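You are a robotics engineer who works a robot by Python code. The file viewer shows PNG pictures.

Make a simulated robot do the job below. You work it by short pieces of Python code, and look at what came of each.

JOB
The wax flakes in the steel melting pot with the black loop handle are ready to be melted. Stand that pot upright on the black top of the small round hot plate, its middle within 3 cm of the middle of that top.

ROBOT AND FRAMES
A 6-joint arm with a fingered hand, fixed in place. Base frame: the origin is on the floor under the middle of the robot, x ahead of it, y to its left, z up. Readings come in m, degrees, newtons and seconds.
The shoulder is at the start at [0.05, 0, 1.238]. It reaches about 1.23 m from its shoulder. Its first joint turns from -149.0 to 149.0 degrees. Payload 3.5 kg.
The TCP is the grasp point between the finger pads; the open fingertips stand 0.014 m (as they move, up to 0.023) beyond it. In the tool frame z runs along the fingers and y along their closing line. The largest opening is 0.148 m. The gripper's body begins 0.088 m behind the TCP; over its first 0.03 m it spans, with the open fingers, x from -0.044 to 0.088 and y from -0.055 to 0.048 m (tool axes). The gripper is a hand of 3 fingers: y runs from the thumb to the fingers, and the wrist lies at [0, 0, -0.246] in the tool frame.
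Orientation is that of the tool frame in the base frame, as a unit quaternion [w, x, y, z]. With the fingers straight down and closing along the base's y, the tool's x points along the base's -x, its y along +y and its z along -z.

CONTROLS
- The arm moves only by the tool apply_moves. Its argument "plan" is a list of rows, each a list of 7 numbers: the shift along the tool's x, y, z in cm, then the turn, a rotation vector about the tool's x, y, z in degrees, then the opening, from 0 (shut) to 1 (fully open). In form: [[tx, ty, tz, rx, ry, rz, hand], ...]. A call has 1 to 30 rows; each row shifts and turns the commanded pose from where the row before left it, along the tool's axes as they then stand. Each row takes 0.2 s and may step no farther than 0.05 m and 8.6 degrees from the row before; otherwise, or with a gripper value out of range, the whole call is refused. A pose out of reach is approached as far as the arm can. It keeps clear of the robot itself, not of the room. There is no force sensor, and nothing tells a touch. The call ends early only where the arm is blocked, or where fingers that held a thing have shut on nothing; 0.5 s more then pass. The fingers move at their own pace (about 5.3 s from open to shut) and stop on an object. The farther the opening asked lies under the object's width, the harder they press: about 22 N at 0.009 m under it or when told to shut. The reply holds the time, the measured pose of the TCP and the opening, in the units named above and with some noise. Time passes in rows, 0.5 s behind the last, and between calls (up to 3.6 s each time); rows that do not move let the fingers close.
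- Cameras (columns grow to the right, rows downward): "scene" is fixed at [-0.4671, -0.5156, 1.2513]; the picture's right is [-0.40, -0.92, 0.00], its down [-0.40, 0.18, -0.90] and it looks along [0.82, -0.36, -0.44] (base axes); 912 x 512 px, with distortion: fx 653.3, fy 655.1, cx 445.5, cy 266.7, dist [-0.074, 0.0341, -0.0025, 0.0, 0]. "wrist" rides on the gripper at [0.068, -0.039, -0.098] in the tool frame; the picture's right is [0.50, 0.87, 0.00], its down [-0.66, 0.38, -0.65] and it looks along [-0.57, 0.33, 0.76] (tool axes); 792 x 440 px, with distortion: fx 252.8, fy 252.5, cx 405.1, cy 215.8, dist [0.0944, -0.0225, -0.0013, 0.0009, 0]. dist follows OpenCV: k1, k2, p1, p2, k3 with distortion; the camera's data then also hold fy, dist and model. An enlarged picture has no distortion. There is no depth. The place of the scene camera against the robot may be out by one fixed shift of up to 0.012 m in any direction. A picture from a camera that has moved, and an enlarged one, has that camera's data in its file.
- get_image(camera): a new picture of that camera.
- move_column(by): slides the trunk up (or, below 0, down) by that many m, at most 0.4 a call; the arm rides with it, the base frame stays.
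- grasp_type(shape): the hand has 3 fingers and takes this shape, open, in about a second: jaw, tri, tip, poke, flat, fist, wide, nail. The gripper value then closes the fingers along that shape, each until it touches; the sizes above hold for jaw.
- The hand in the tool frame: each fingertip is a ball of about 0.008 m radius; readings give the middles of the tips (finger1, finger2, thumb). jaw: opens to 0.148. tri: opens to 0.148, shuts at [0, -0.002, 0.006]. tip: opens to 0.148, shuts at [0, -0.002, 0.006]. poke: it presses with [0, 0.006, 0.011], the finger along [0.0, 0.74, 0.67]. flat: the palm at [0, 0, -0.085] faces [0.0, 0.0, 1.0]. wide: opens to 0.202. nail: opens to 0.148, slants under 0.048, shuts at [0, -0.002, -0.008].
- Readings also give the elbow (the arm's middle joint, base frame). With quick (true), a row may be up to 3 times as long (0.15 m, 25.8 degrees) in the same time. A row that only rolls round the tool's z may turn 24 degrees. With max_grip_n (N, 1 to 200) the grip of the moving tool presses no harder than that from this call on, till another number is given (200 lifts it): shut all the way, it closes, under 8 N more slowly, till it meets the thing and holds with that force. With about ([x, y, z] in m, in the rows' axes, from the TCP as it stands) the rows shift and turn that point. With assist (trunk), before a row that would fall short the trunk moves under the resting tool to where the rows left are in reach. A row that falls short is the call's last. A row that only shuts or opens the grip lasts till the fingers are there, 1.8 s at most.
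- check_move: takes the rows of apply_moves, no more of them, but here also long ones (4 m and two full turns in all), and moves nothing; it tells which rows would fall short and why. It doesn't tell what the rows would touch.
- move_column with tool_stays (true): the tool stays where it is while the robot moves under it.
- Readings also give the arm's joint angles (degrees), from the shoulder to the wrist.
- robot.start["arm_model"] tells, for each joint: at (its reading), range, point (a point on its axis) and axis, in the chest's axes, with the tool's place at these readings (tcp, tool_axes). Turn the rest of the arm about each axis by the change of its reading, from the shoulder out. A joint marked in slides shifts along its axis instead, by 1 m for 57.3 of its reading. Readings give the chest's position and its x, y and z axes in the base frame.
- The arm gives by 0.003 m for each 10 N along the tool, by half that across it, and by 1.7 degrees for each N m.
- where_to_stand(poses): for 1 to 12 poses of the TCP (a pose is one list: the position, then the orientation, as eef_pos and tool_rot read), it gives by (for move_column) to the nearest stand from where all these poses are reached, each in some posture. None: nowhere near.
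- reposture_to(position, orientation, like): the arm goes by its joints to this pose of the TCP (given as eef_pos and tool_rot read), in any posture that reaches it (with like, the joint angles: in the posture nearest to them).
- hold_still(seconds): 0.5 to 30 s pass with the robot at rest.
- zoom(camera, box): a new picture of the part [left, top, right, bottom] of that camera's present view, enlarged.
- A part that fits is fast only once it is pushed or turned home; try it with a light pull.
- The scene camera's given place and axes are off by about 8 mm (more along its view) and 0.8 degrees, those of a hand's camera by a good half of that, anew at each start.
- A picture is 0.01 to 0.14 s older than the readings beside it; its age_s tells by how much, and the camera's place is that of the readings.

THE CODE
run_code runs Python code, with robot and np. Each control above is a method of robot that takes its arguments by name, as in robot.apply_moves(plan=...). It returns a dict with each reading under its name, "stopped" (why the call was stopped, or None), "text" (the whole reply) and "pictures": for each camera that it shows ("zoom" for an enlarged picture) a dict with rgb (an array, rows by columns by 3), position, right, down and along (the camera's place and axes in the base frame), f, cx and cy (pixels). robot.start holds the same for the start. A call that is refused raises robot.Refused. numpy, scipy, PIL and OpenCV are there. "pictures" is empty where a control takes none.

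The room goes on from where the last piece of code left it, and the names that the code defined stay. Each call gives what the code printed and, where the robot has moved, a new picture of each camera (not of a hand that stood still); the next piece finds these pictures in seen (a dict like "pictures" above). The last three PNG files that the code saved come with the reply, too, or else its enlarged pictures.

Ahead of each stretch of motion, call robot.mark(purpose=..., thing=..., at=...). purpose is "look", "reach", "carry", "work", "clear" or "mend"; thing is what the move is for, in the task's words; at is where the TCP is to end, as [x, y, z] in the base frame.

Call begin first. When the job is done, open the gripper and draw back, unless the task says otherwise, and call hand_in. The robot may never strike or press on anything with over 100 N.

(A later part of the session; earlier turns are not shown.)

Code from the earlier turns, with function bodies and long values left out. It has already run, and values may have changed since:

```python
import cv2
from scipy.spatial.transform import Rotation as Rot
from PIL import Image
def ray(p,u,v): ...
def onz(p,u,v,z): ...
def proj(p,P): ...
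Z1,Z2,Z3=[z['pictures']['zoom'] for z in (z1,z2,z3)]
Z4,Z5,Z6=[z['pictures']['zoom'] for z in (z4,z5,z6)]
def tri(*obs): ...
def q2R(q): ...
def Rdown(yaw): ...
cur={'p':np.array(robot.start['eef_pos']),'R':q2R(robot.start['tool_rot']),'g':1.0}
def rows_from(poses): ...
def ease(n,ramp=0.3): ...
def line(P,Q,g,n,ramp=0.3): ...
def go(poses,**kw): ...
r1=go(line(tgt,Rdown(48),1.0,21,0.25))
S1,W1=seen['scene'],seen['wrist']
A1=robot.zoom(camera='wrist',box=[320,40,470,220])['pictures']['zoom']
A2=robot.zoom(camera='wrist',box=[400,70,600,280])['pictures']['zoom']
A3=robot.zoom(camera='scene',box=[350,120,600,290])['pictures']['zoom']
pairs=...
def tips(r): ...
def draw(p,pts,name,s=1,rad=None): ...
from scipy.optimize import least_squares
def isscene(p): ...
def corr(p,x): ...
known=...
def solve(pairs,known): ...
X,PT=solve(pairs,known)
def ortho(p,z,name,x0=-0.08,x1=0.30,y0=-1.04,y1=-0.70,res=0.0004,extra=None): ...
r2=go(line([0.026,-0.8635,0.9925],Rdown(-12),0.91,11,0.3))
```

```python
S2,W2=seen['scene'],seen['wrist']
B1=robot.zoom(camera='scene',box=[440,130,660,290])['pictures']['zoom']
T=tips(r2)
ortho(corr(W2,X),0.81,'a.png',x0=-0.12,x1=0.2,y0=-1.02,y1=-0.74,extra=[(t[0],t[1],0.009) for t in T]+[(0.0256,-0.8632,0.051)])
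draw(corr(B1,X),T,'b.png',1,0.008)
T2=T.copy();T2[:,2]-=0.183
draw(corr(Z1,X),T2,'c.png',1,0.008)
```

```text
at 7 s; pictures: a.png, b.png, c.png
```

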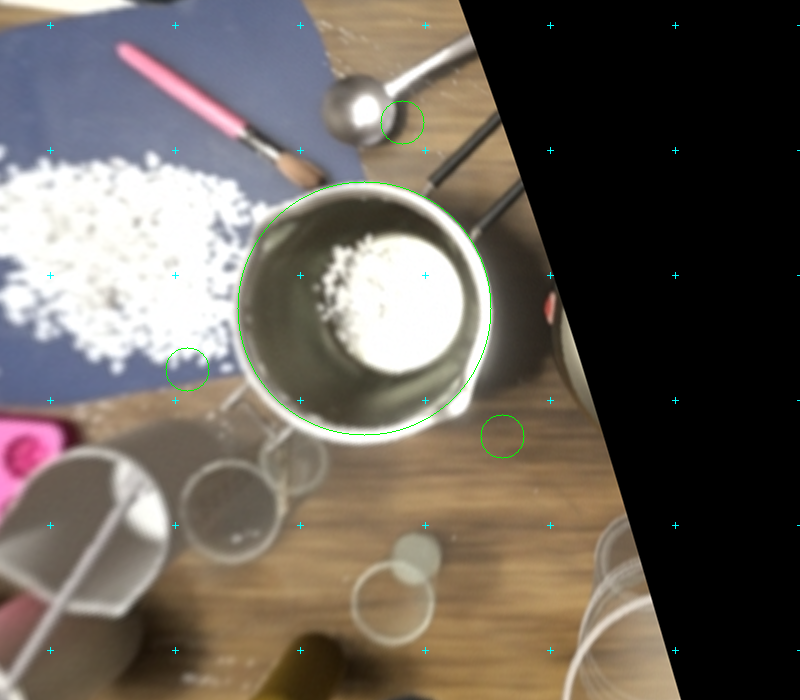

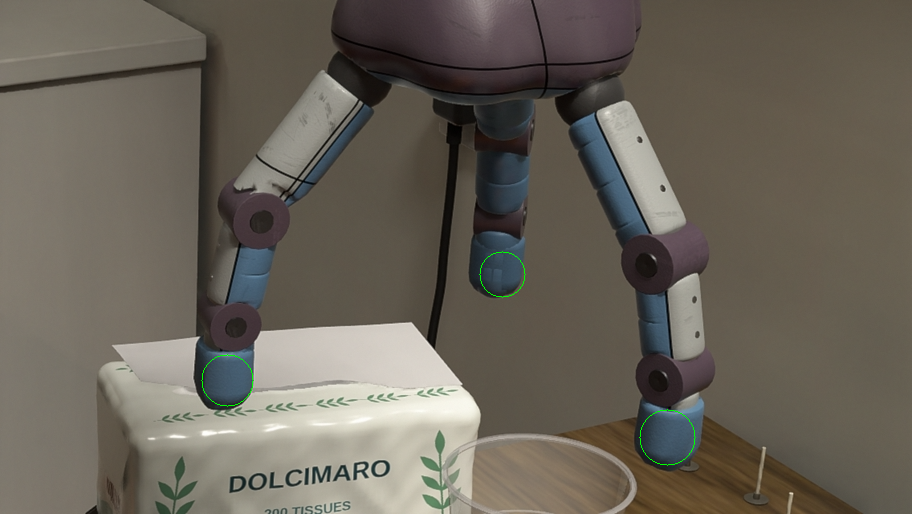

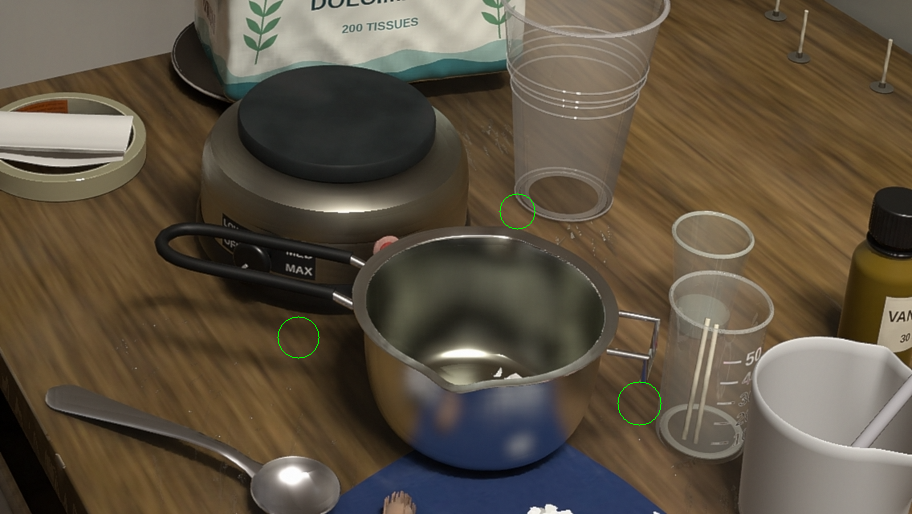

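```python
robot.mark(purpose='reach',thing='steel melting pot with the black loop handle',at=[0.026,-0.8635,0.809])
r3=robot.move_column(by=-0.1835);print(r3['text'])
C1=robot.zoom(camera='scene',box=[440,310,640,455])['pictures']['zoom']
```

```text
time: 9.7
eef_pos: [0.0266, -0.8623, 0.8082]
tool_rot: [0.001, 0.995, -0.104, 0.001]
opening: 0.1351
shape: jaw
fingertips: [[0.065, 0.0381, 0.0062], [-0.0639, 0.0379, 0.0059], [0.0, -0.0763, 0.0055]]
joint angles: [91.6, 0.0, 9.1, 15.1, 0.1, -89.9, 10.3]
elbow: [0.0302, -0.7639, 1.0545]
trunk travel left (down, up): [-0.57, 0.4]
chest position: [-0.0003, 0.0, 1.054]
chest axes: [[1.0, 0.0, 0.0001], [0.0, 1.0, 0.0001], [-0.0001, -0.0001, 1.0]]
at 10 s; pictures: scene, wrist, 034_zoom.png
```

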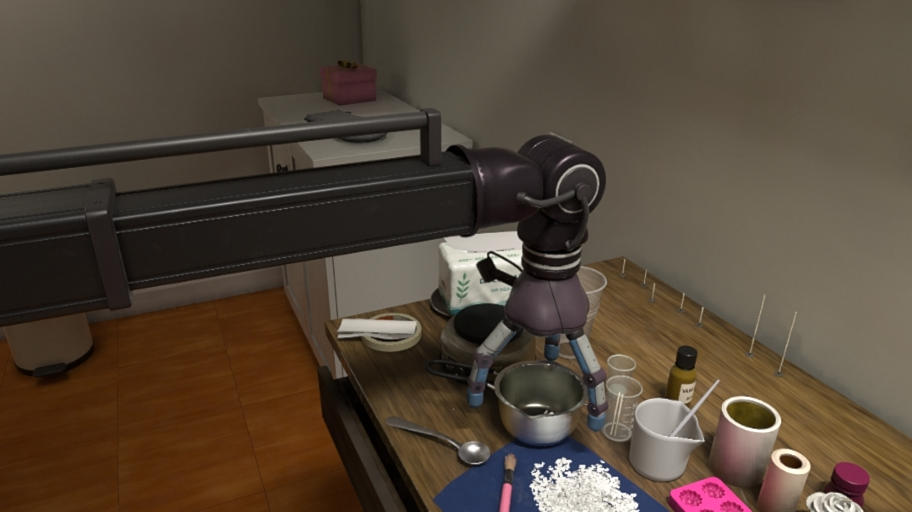

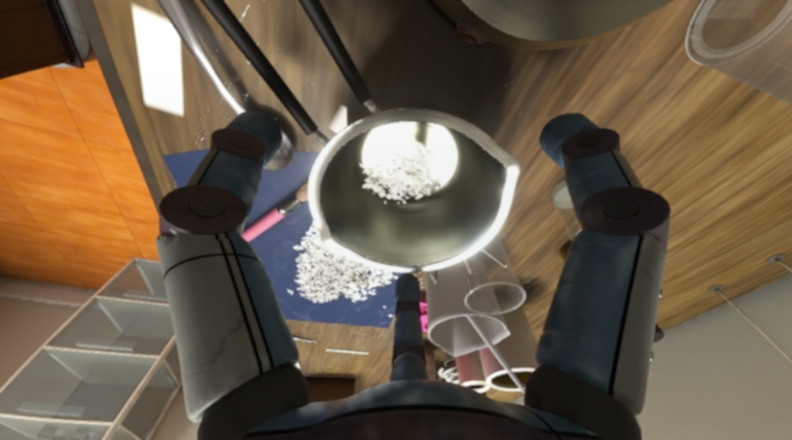

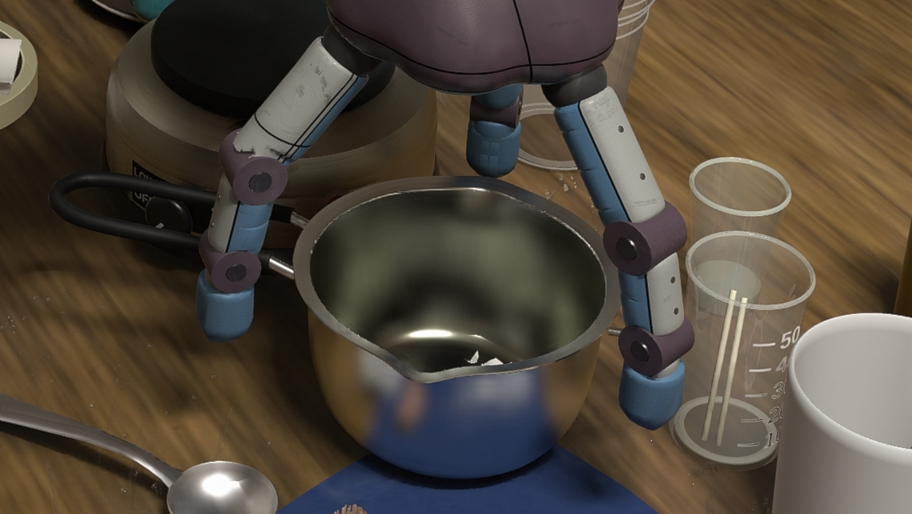

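```python
S3,W3=seen['scene'],seen['wrist']
T=tips(r3)
ortho(corr(W3,X),0.81,'a.png',x0=-0.08,x1=0.14,y0=-0.97,y1=-0.76,res=0.00025,extra=[(t[0],t[1],0.009) for t in T]+[(0.0256,-0.8632,0.051)])
Image.fromarray(cv2.resize(W3['rgb'][60:330,260:560].astype(np.uint8),None,fx=3,fy=3,interpolation=cv2.INTER_CUBIC)).save('b.png')
draw(corr(C1,X),T,'c.png',1,0.008)
print(W3['position'],T)
```

```text
[ 0.1005 -0.8377  0.9076] [[ 0.0823274  -0.91303099  0.80221061]
 [-0.0437455  -0.88618024  0.80222717]
 [ 0.04238769 -0.78766136  0.80256417]]
at 10 s; pictures: a.png, b.png, c.png
```

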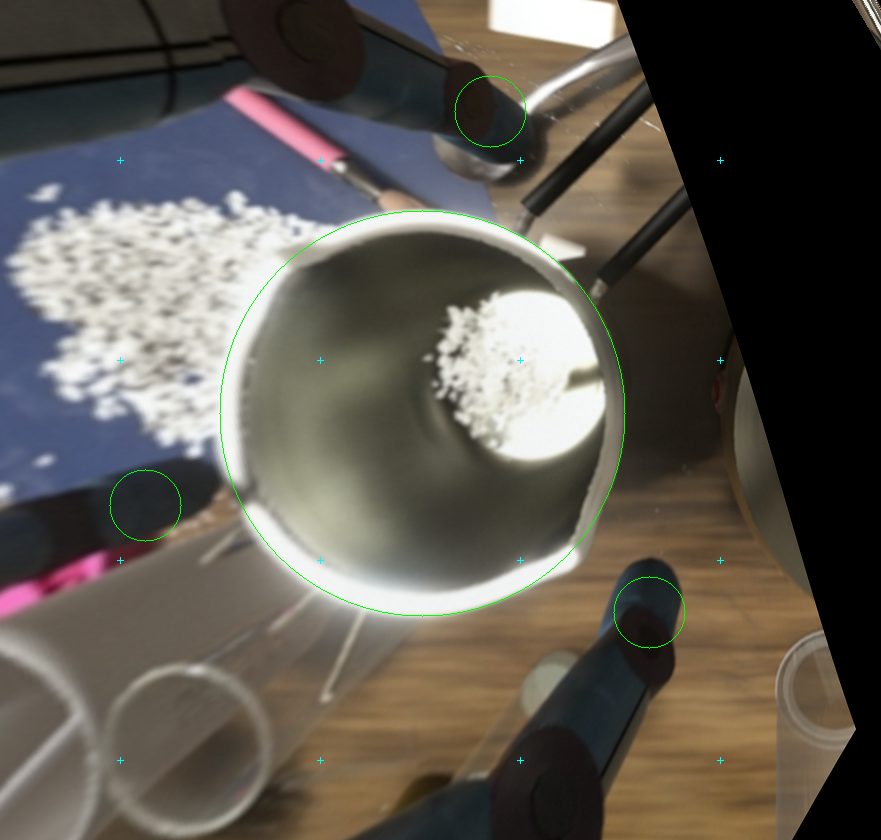

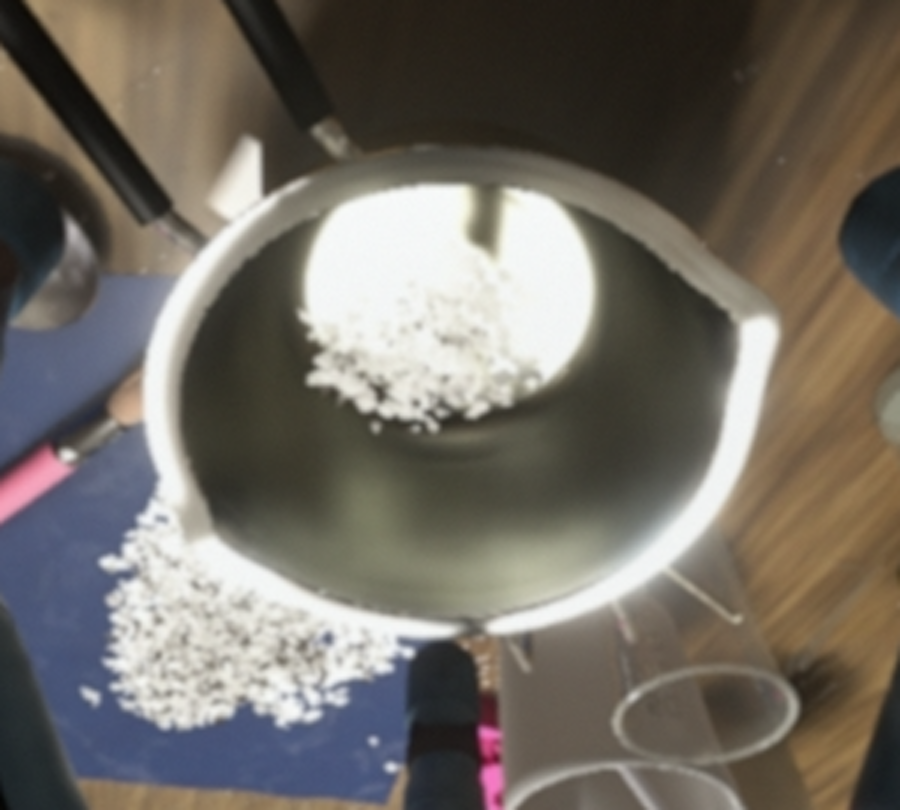

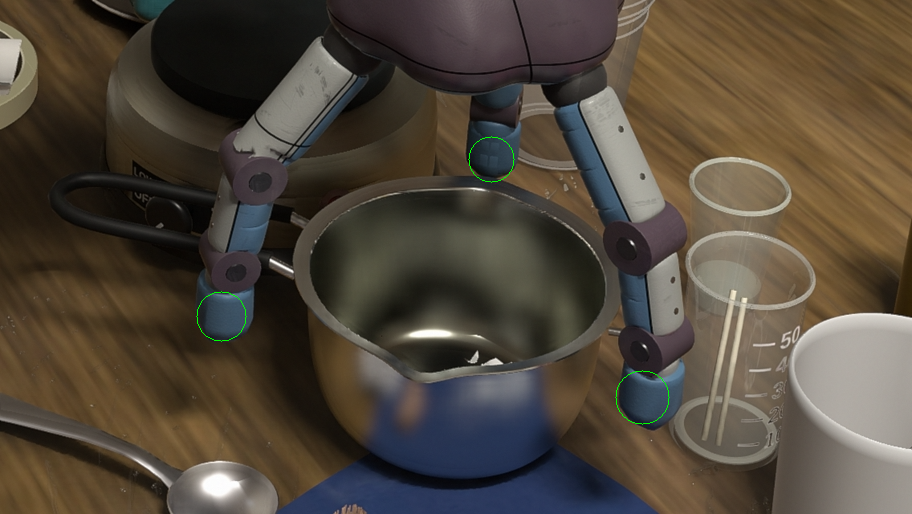

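```python
robot.mark(purpose='reach',thing='steel melting pot with the black loop handle',at=[0.026,-0.8635,0.809])
r4=robot.apply_moves(plan=[[0,0,0,0,0,0,0.0]],max_grip_n=16);print(r4['text'])
C2=robot.zoom(camera='scene',box=[440,310,640,455])['pictures']['zoom']
```

```text
time: 12.4
eef_pos: [0.0266, -0.8624, 0.8085]
tool_rot: [0.001, 0.995, -0.104, 0.001]
opening: 0.0917
shape: jaw
fingertips: [[0.0452, 0.0266, 0.0061], [-0.0449, 0.0265, 0.0057], [0.001, -0.056, 0.0059]]
joint angles: [91.6, 0.0, 9.1, 15.1, 0.0, -89.9, 10.3]
elbow: [0.0302, -0.7639, 1.0545]
joints allow a turn about the tool's z of: [160.0, -180.0]
trunk travel left (down, up): [-0.57, 0.4]
chest position: [-0.0003, -0.0001, 1.0543]
chest axes: [[1.0, 0.0, 0.0001], [0.0, 1.0, 0.0002], [-0.0001, -0.0002, 1.0]]
at 12 s; pictures: scene, wrist, 037_zoom.png
```

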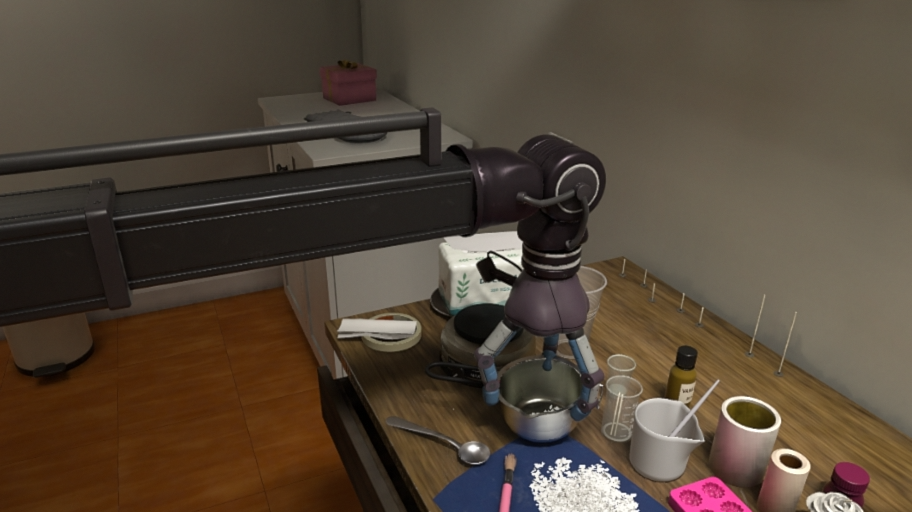

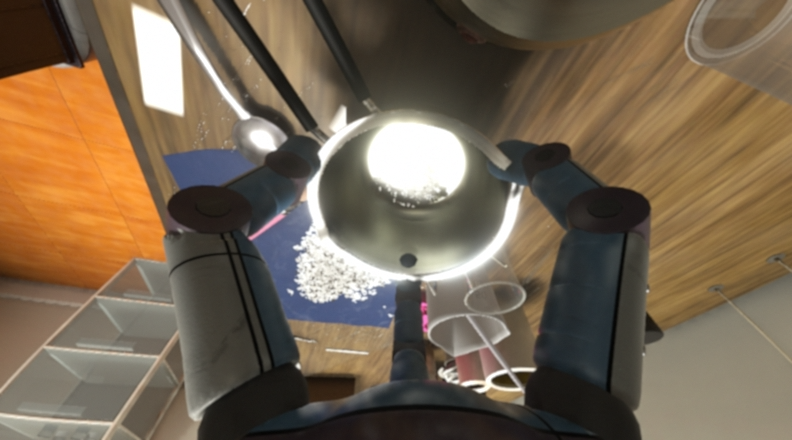

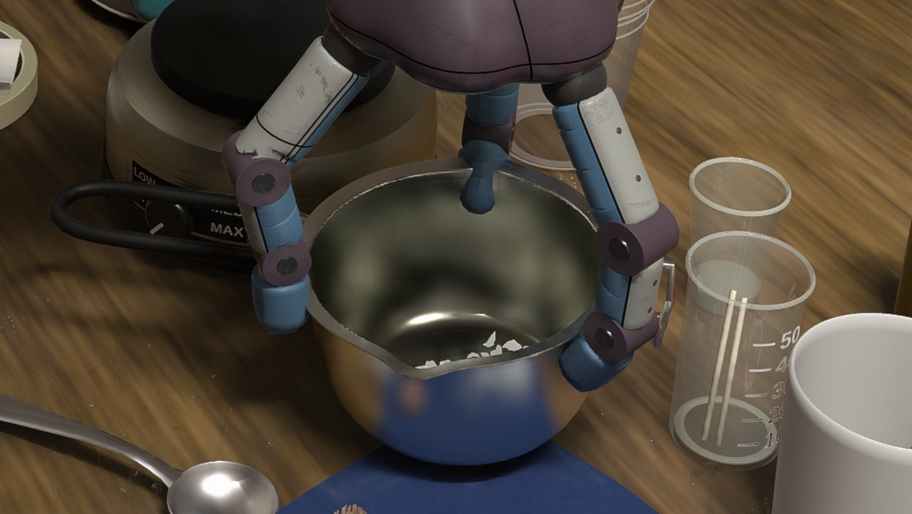

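```python
S4,W4=seen['scene'],seen['wrist']
D1=robot.zoom(camera='scene',box=[560,360,660,440])['pictures']['zoom']
D2=robot.zoom(camera='wrist',box=[410,235,550,325])['pictures']['zoom']
D3=robot.zoom(camera='wrist',box=[270,70,560,300])['pictures']['zoom']
print('hook before',tri((corr(Z3,X),672,225),(corr(W3,X),260+738/3,60+619/3)), tri((corr(Z3,X),655,284),(corr(W3,X),260+527/3,60+670/3)))
print('beaker',tri((corr(Z3,X),775,194),(corr(W3,X),260+707/3,60+713/3),(corr(A2,X),101,313)))
print([onz(corr(Z3,X),*uv,0.8186).round(4) for uv in [(689,182),(860,208),(770,143),(785,247)]])
```

```text
hook before (array([-0.0018, -0.9331,  0.8027]), [0.0064, 0.0064]) (array([-0.0304, -0.9011,  0.8095]), [0.0002, 0.0002])
beaker (array([-0.023 , -0.94  ,  0.8176]), [0.0008, 0.0009, 0.0007])
[array([-0.011 , -0.9241,  0.8186]), array([-0.0358, -0.9549,  0.8186]), array([-0.0061, -0.9518,  0.8186]), array([-0.0406, -0.9293,  0.8186])]
at 12 s; pictures: 039_zoom.png, 040_zoom.png, 041_zoom.png
```

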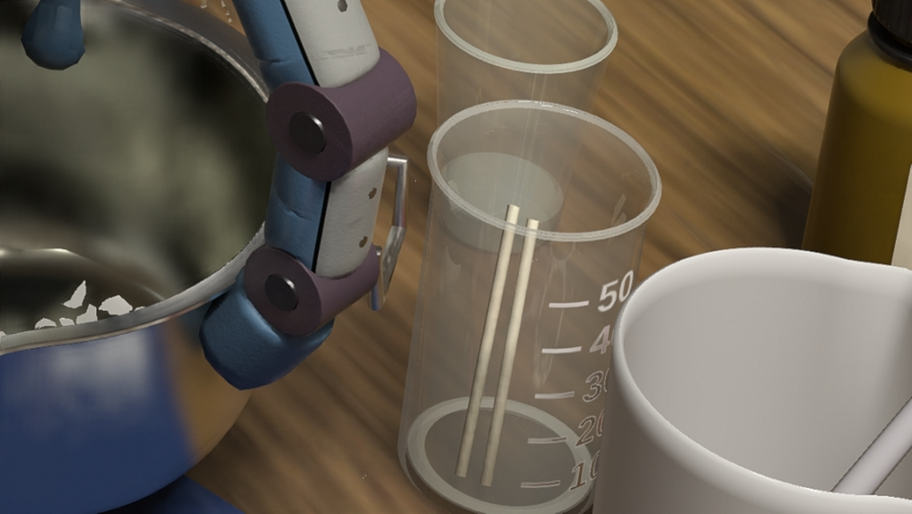

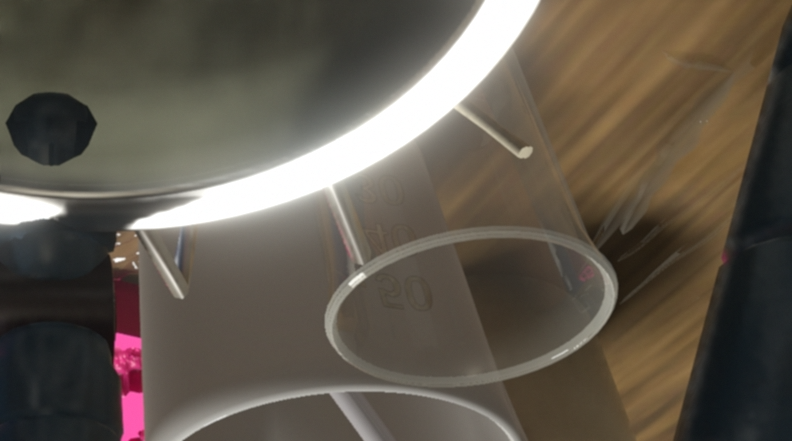

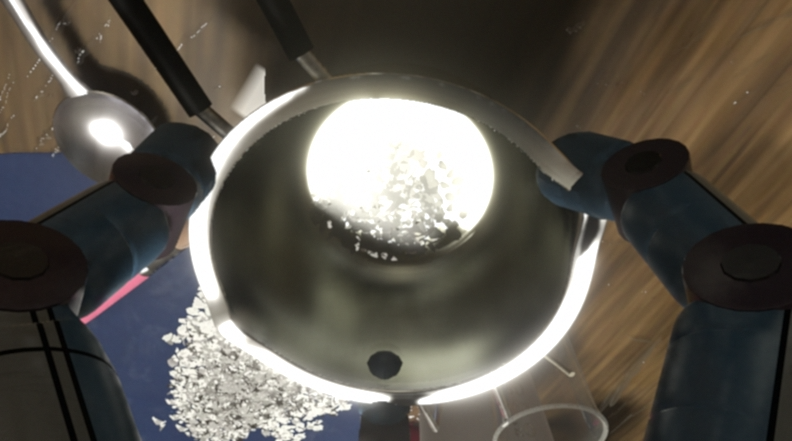

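```python
c=lambda p:corr(p,X)
hf=tri((c(D1),402,161),(c(D2),366,274));hn=tri((c(D1),383,256),(c(D2),180,294))
print('hook far,near now',hf,hn, np.linalg.norm(hf[0][:2]-[-0.0233,-0.9398]))
hf0=tri((c(Z3),671,225),(c(W3),260+636/3,60+646/3));print('hook far before',hf0)
sn=tri((c(Z2),570,318),(c(W3),260+158/3,60+214/3));sf=tri((c(Z2),609,235),(c(W3),260+319/3,60+124/3));print(sn,sf)
P0=np.array([hf0[0],[-0.0304,-0.9011,0.8095],sn[0],sf[0],PT['tip'],PT['spout_near']])
print(proj(c(C1),P0))
ctr=np.array([0.0256,-0.8632,0.809])
obs=[(0,D1,402,161),(0,D2,366,274),(1,D2,180,294),(2,D3,201,110),(3,D3,303,53),(4,C2,*(proj(c(C1),P0[4])[0]+[2,9])),(5,C2,*(proj(c(C1),P0[5])[0]+[-2,-4]))]
def res(x):
    P=Rot.from_rotvec(x[3:]).apply(P0-ctr)+ctr+x[:3]
    return np.concatenate([(proj(c(p),P[i])[0]-[u,v])/p['f']*np.linalg.norm(P[i]-p['position'])*1000 for i,p,u,v in obs])
o=least_squares(res,np.zeros(6));print(o.x[:3].round(4),np.degrees(o.x[3:]).round(1),o.fun.round(1))
Rp=Rot.from_rotvec(o.x[3:]);a=np.linspace(0,2*np.pi,36)
bot=Rp.apply(np.c_[0.028*np.cos(a),0.028*np.sin(a),np.full(36,-0.056)])+ctr+o.x[:3]
print('bottom centre',bot.mean(0),'lowest',bot[:,2].min())
# table height from flat marks
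print('mat corner',tri((c(Z6),331,487),(c(W1),290,14)))
print('flake',tri((c(Z6),625,421),(c(A1),241,328)))
print('cup base',tri((c(Z1),564,195),(c(A2),334,271)))
pl=np.c_[0.1625+0.045*np.cos(a),-0.8678+0.045*np.sin(a),np.full(36,0.818)]
draw(c(Z5),pl,'a.png');draw(c(A1),pl,'b.png',2)
```

```text
hook far,near now (array([-0.0138, -0.9169,  0.8217]), [0.0006, 0.0006]) (array([-0.0311, -0.8999,  0.8182]), [0.0003, 0.0003]) 0.02479233752593725
hook far before (array([-0.0135, -0.9188,  0.8099]), [0.0007, 0.0007])
(array([ 0.0526, -0.8115,  0.8094]), [0.001, 0.001]) (array([ 0.071 , -0.8294,  0.81  ]), [0.0013, 0.0013])
[[673.11697541 292.00924457]
 [658.8071569  338.79756235]
 [273.38656673 261.47487545]
 [295.75876301 215.85922913]
 [ 61.13578986 194.08679429]
 [421.85473806 382.47123295]]
[0.0002 0.0003 0.0054] [-6.6 -0.4 -0.8] [ 1.2 -0.1 -0.2 -0.5  0.2  0.5 -0.4 -0.7 -0.5 -0.1  0.3 -0.1 -0.1  0.2]
bottom centre [ 0.02700928 -0.86934393  0.75882332] lowest 0.755616784579091
mat corner (array([-0.0265, -0.7107,  0.7497]), [0.0, 0.0])
flake (array([-0.0564, -0.8955,  0.7549]), [0.0001, 0.0001])
cup base (array([ 0.1427, -0.9852,  0.7556]), [0.0005, 0.0005])
at 12 s; pictures: a.png, b.png
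```

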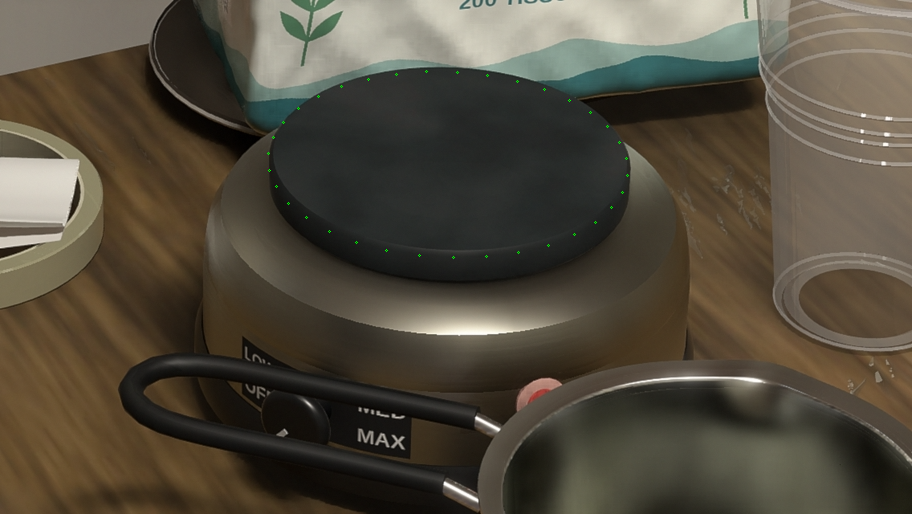

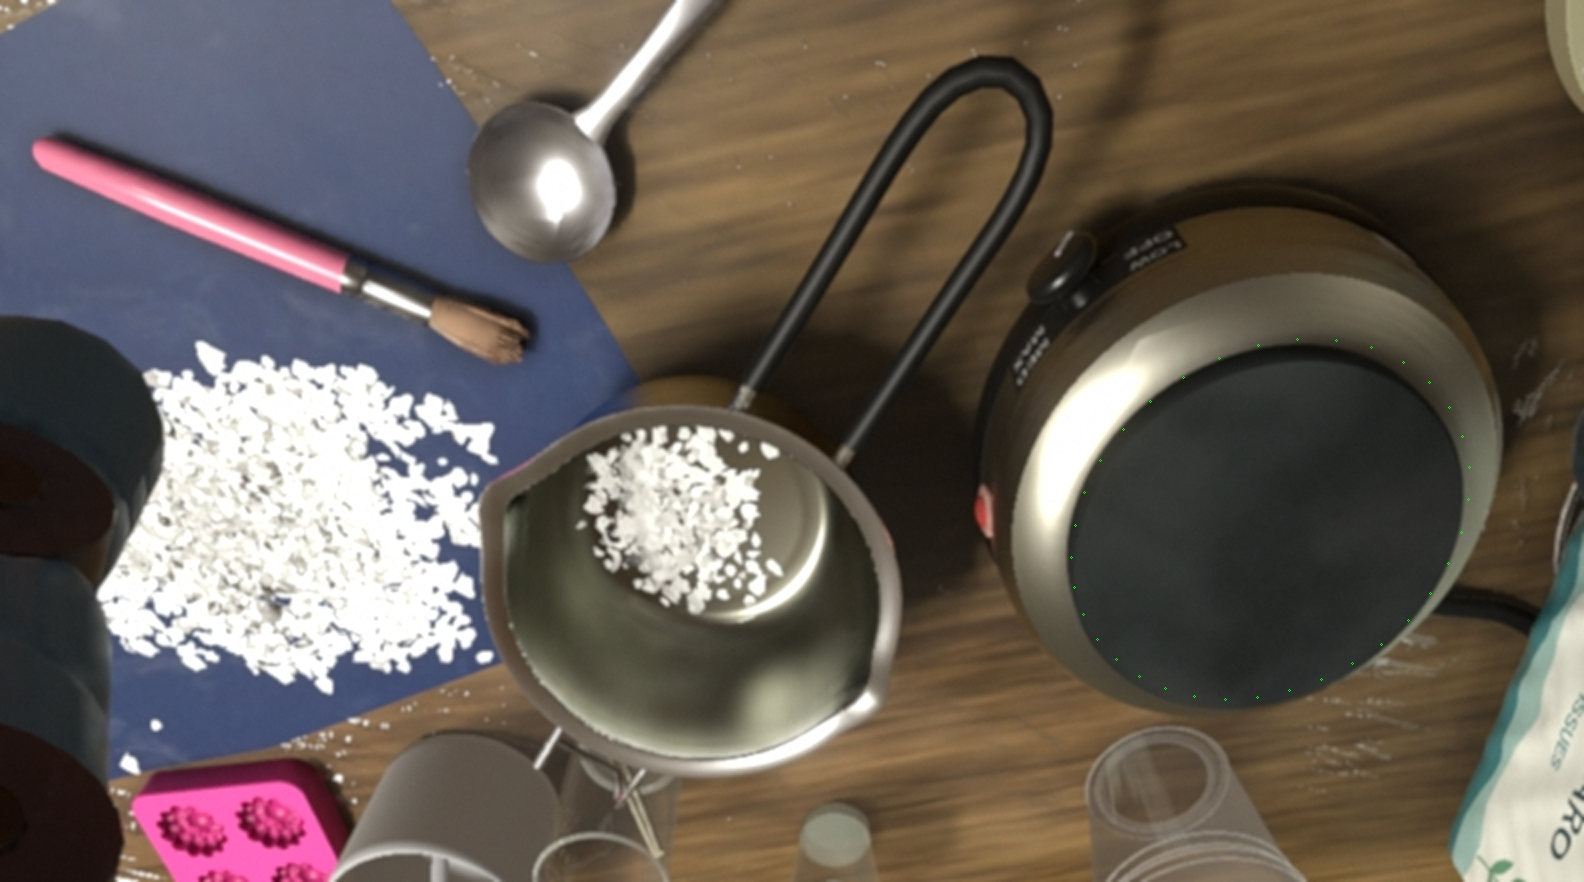

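```python
robot.mark(purpose='carry',thing='steel melting pot to the black top of the hot plate',at=[0.163,-0.868,0.872])
r5=robot.move_column(by=0.09);print(r5['text'])
E1=robot.zoom(camera='scene',box=[410,250,650,420])['pictures']['zoom']
E3=robot.zoom(camera='wrist',box=[270,70,560,300])['pictures']['zoom']
```

```text
time: 13.9
eef_pos: [0.0263, -0.8622, 0.899]
tool_rot: [0.001, 0.995, -0.104, 0.001]
opening: 0.0917
shape: jaw
fingertips: [[0.0452, 0.0266, 0.0061], [-0.0449, 0.0265, 0.0057], [0.0006, -0.0573, 0.0061]]
joint angles: [91.6, 0.0, 9.1, 15.1, 0.1, -89.9, 10.3]
elbow: [0.0298, -0.761, 1.1442]
trunk travel left (down, up): [-0.66, 0.31]
chest position: [0.0007, -0.0004, 1.145]
chest axes: [[1.0, 0.0, 0.0001], [0.0, 1.0, 0.0002], [-0.0001, -0.0002, 1.0]]
at 14 s; pictures: scene, wrist, 043_zoom.png, 044_zoom.png
```

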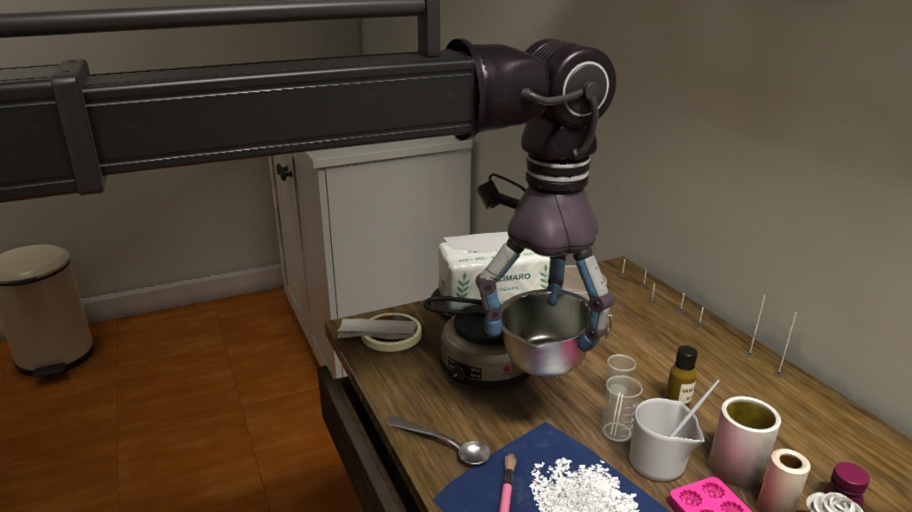

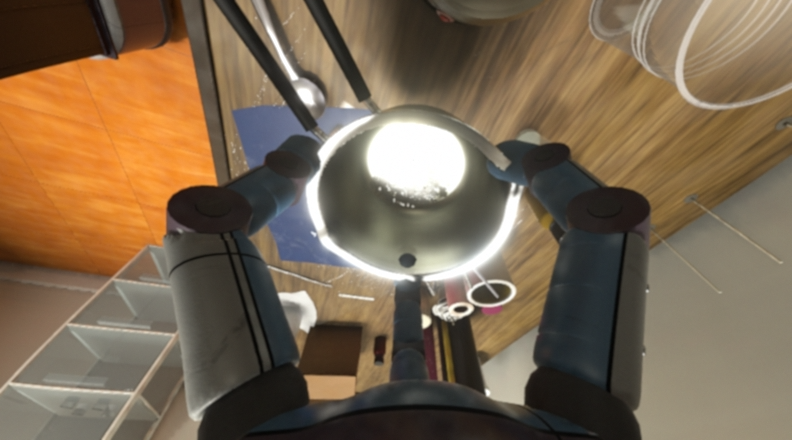

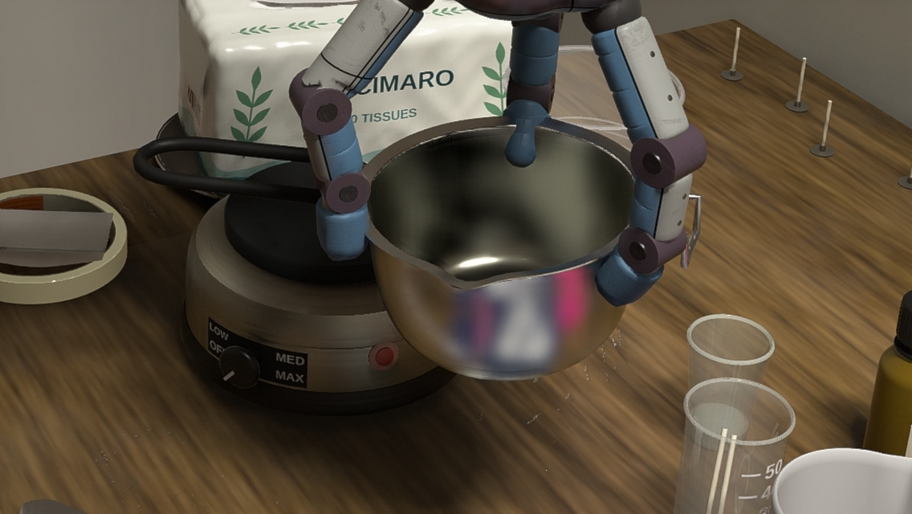

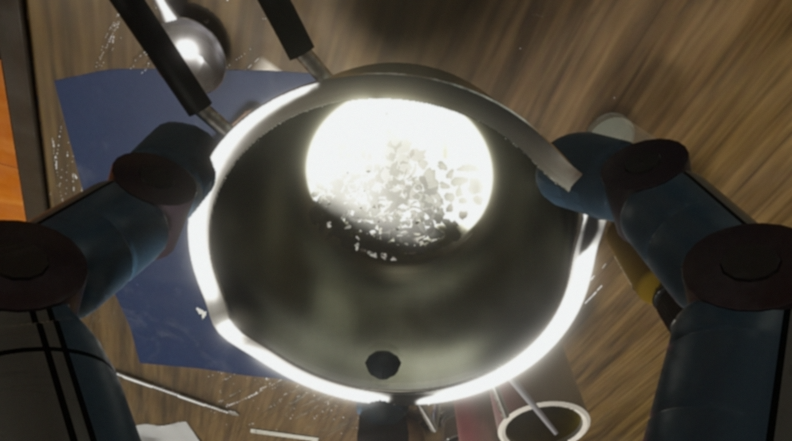

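```python
cur.update(p=np.array([0.0263,-0.8627,0.899]),R=Rdown(-12),g=0.0)
Q=Rot.from_rotvec(np.radians([6.5,0.4,0]))*cur['R']
poses=line([0.164,-0.867,0.899],Q,0.0,11,0.4)
poses=[(np.array([P[0],P[1],0.899+0.246*(1+R.apply([0,0,1])[2])]),R,g) for P,R,g in poses]
ck=robot.check_move(plan=rows_from(poses));print(ck['text'])
if ck['text'].startswith('every row'):
    robot.mark(purpose='carry',thing='steel melting pot to the black top of the hot plate',at=[0.164,-0.867,0.87])
    r6=go(poses)
    F1=robot.zoom(camera='scene',box=[390,220,610,390])['pictures']['zoom']
    F3=robot.zoom(camera='wrist',box=[270,70,560,300])['pictures']['zoom']
```

```text
every row is in reach
fingertips at the last pose, as now bent (base frame): [[0.202, -0.901, 0.89], [0.113, -0.882, 0.893], [0.175, -0.811, 0.901]]
time: 16.5
eef_pos: [0.1649, -0.8662, 0.9005]
tool_rot: [-0.054, 0.993, -0.104, -0.01]
opening: 0.0917
shape: jaw
fingertips: [[0.0443, 0.0261, 0.0064], [-0.0454, 0.0249, 0.0063], [0.0006, -0.0573, 0.0061]]
joint angles: [82.6, 0.0, 10.5, 15.9, 0.4, -96.3, 19.4]
elbow: [0.1533, -0.7927, 1.1443]
joints allow a turn about the tool's z of: [150.0, -190.0]
trunk travel left (down, up): [-0.66, 0.31]
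chest position: [0.0007, -0.0004, 1.1453]
chest axes: [[1.0, 0.0, 0.0001], [0.0, 1.0, 0.0002], [-0.0001, -0.0002, 1.0]]
at 17 s; pictures: scene, wrist, 048_zoom.png, 049_zoom.png
```

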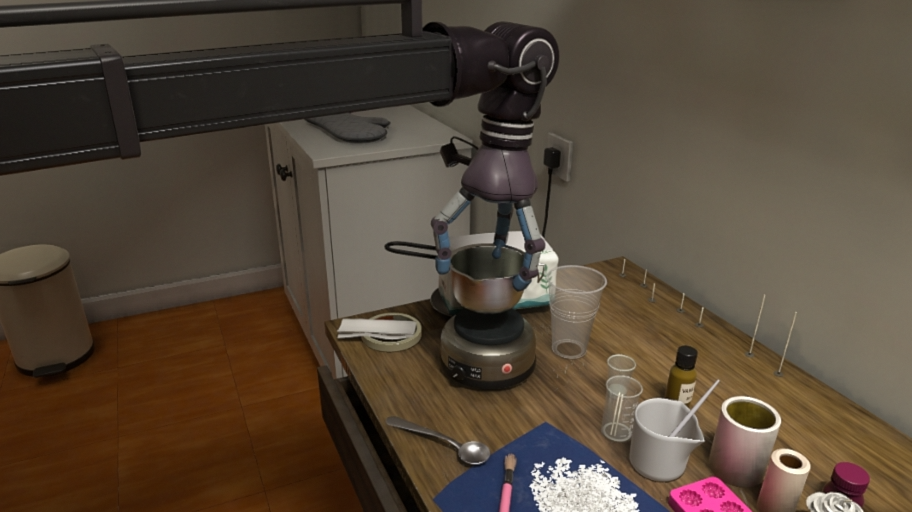

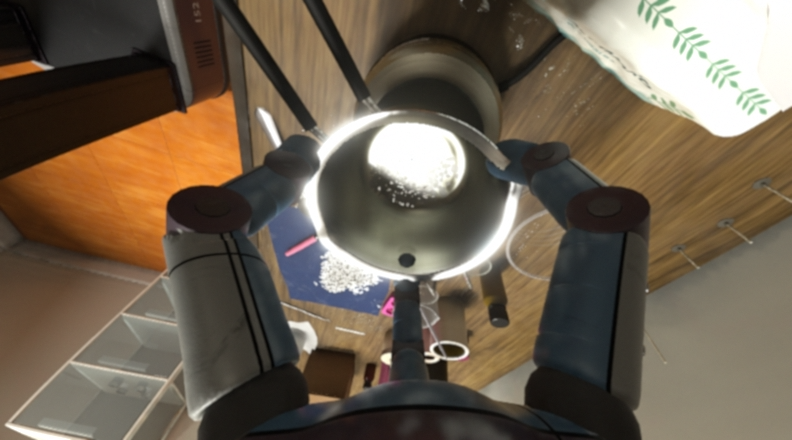

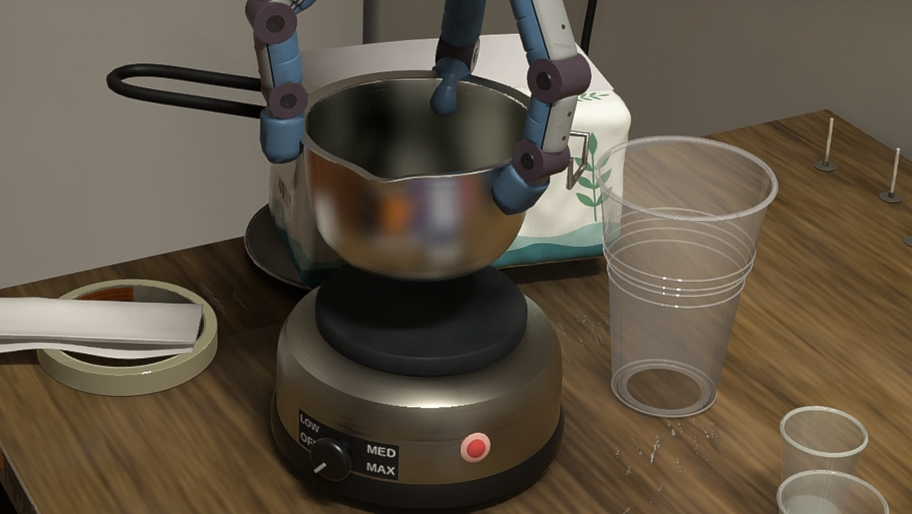

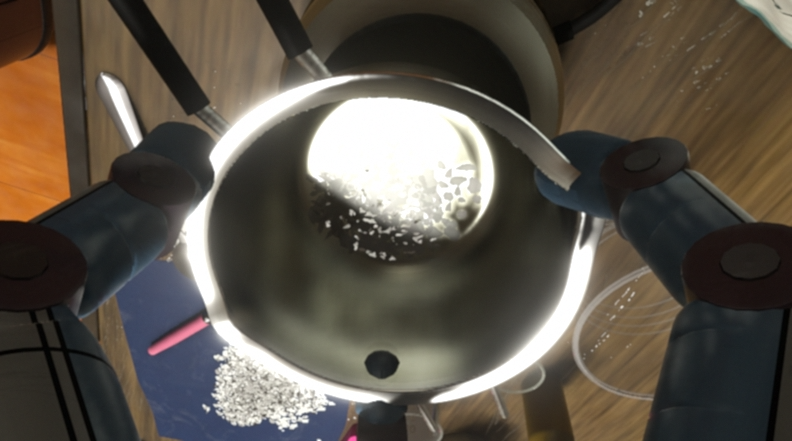

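```python
W6=seen['wrist']
edge=[(Z5,[(450,68),(360,81),(300,113),(540,80),(605,117),(450,252),(350,236),(550,235),(290,200),(610,200)]),
      (A1,[(535,280),(548,328),(612,353),(680,330),(722,283),(730,235),(705,192),(650,178),(585,196)]),
      (F3,[(330,53),(365,23),(415,14),(470,29),(508,62),(526,100)])]
def res(x):
    return np.array([np.linalg.norm(onz(c(p),u,v,x[2])[:2]-x[:2])-x[3] for p,L in edge for u,v in L])*1000
oo=least_squares(res,[0.1625,-0.868,0.818,0.045]);print(oo.x.round(4),oo.fun.round(1))
def patch(p,z,x0,x1,y0,y1,res=0.0007):
    xs=np.arange(x0,x1,res);ys=np.arange(y1,y0,-res);G=np.stack(np.meshgrid(xs,ys),-1).reshape(-1,2)
    uv=proj(p,np.c_[G,np.full(len(G),z)]).reshape(len(ys),len(xs),2).astype(np.float32)
    g=cv2.remap(p['rgb'].astype(np.float32).mean(2),uv[...,0],uv[...,1],cv2.INTER_LINEAR)
    g=cv2.GaussianBlur(g,(0,0),1.5)-cv2.GaussianBlur(g,(0,0),7);return (g-g.mean())/g.std()
for nm,pa,pb,box in [('flakes',Z6,A1,(-0.1,-0.04,-0.89,-0.82)),('flakes w',W2,W3,(-0.1,-0.04,-0.87,-0.82)),('flakes w12',W1,W2,(-0.1,-0.04,-0.89,-0.82)),('wood',Z1,A2,(0.06,0.11,-0.99,-0.94)),('wood2',Z1,A1,(0.13,0.22,-0.79,-0.75)),('wood3',W1,W6,(0.18,0.24,-0.98,-0.94))]:
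    zs=np.arange(0.74,0.765,0.0005);s=[(patch(c(pa),z,*box)*patch(c(pb),z,*box)).mean() for z in zs];print(nm,zs[np.argmax(s)].round(4),np.max(s).round(2))
Tf=lambda P,r:q2R(r['tool_rot']).apply(q2R(r4['tool_rot']).inv().apply(Rp.apply(P-ctr)+ctr+o.x[:3]-r4['eef_pos']))+r['eef_pos']
rim0=np.c_[ctr[0]+0.051*np.cos(a),ctr[1]+0.051*np.sin(a),np.full(36,0.809)]
print('rim centre',Tf(ctr,r6),'bottom',Tf(ctr-[0,0,0.056],r6))
draw(c(F1),np.r_[Tf(rim0,r6),Tf(P0,r6)],'a.png',2)
```

```text
[ 0.1614 -0.8688  0.8195  0.0445] [ 0.  -1.  -1.2  1.2 -0.   0.   1.5 -1.9  1.6 -1.7 -0.1  1.6  0.6 -0.4
 -0.3 -0.5 -0.6 -1.6  0.2 -0.2  1.2  0.8  0.4  0.2  0.1]
flakes 0.754 0.74
flakes w 0.7625 0.07
flakes w12 0.75 0.62
wood 0.755 0.42
wood2 0.751 0.14
wood3 0.75 0.38
rim centre [ 0.16420412 -0.86740245  0.90635942] bottom [ 0.16400824 -0.86754918  0.85035996]
at 17 s; pictures: a.png
```

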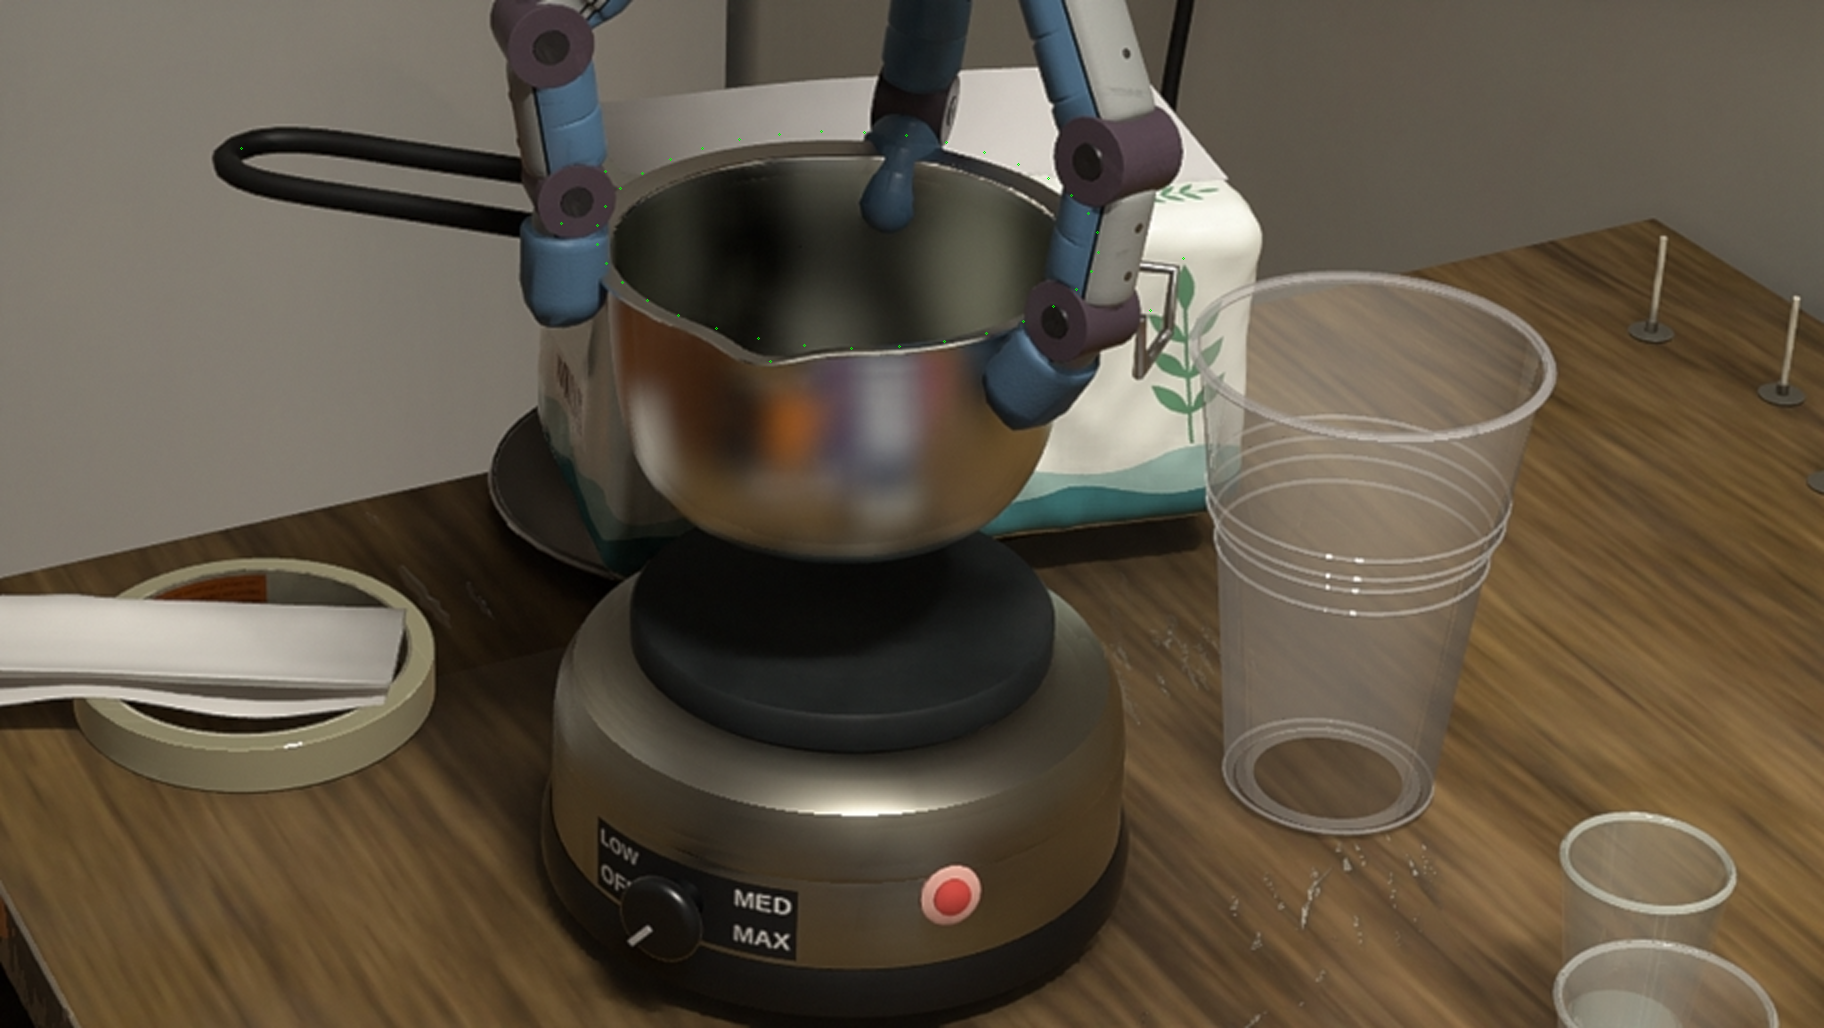

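```python
robot.mark(purpose='carry',thing='steel melting pot onto the black top of the hot plate',at=[0.164,-0.867,0.871])
r7=robot.move_column(by=-0.0295);print(r7['text'])
G1=robot.zoom(camera='scene',box=[390,220,610,390])['pictures']['zoom']
G3=robot.zoom(camera='wrist',box=[270,70,560,300])['pictures']['zoom']
```

```text
time: 17.6
eef_pos: [0.1637, -0.8664, 0.8718]
tool_rot: [-0.054, 0.993, -0.104, -0.009]
opening: 0.0913
shape: jaw
fingertips: [[0.0443, 0.0261, 0.0064], [-0.0463, 0.0245, 0.0063], [0.0006, -0.0573, 0.0061]]
joint angles: [82.7, 0.0, 10.5, 15.9, 0.5, -96.2, 19.3]
elbow: [0.1513, -0.7925, 1.115]
trunk travel left (down, up): [-0.63, 0.34]
chest position: [-0.0005, 0.0005, 1.1162]
chest axes: [[1.0, -0.0001, 0.0001], [0.0001, 1.0, -0.0001], [-0.0001, 0.0001, 1.0]]
at 18 s; pictures: scene, wrist, 052_zoom.png, 053_zoom.png
```

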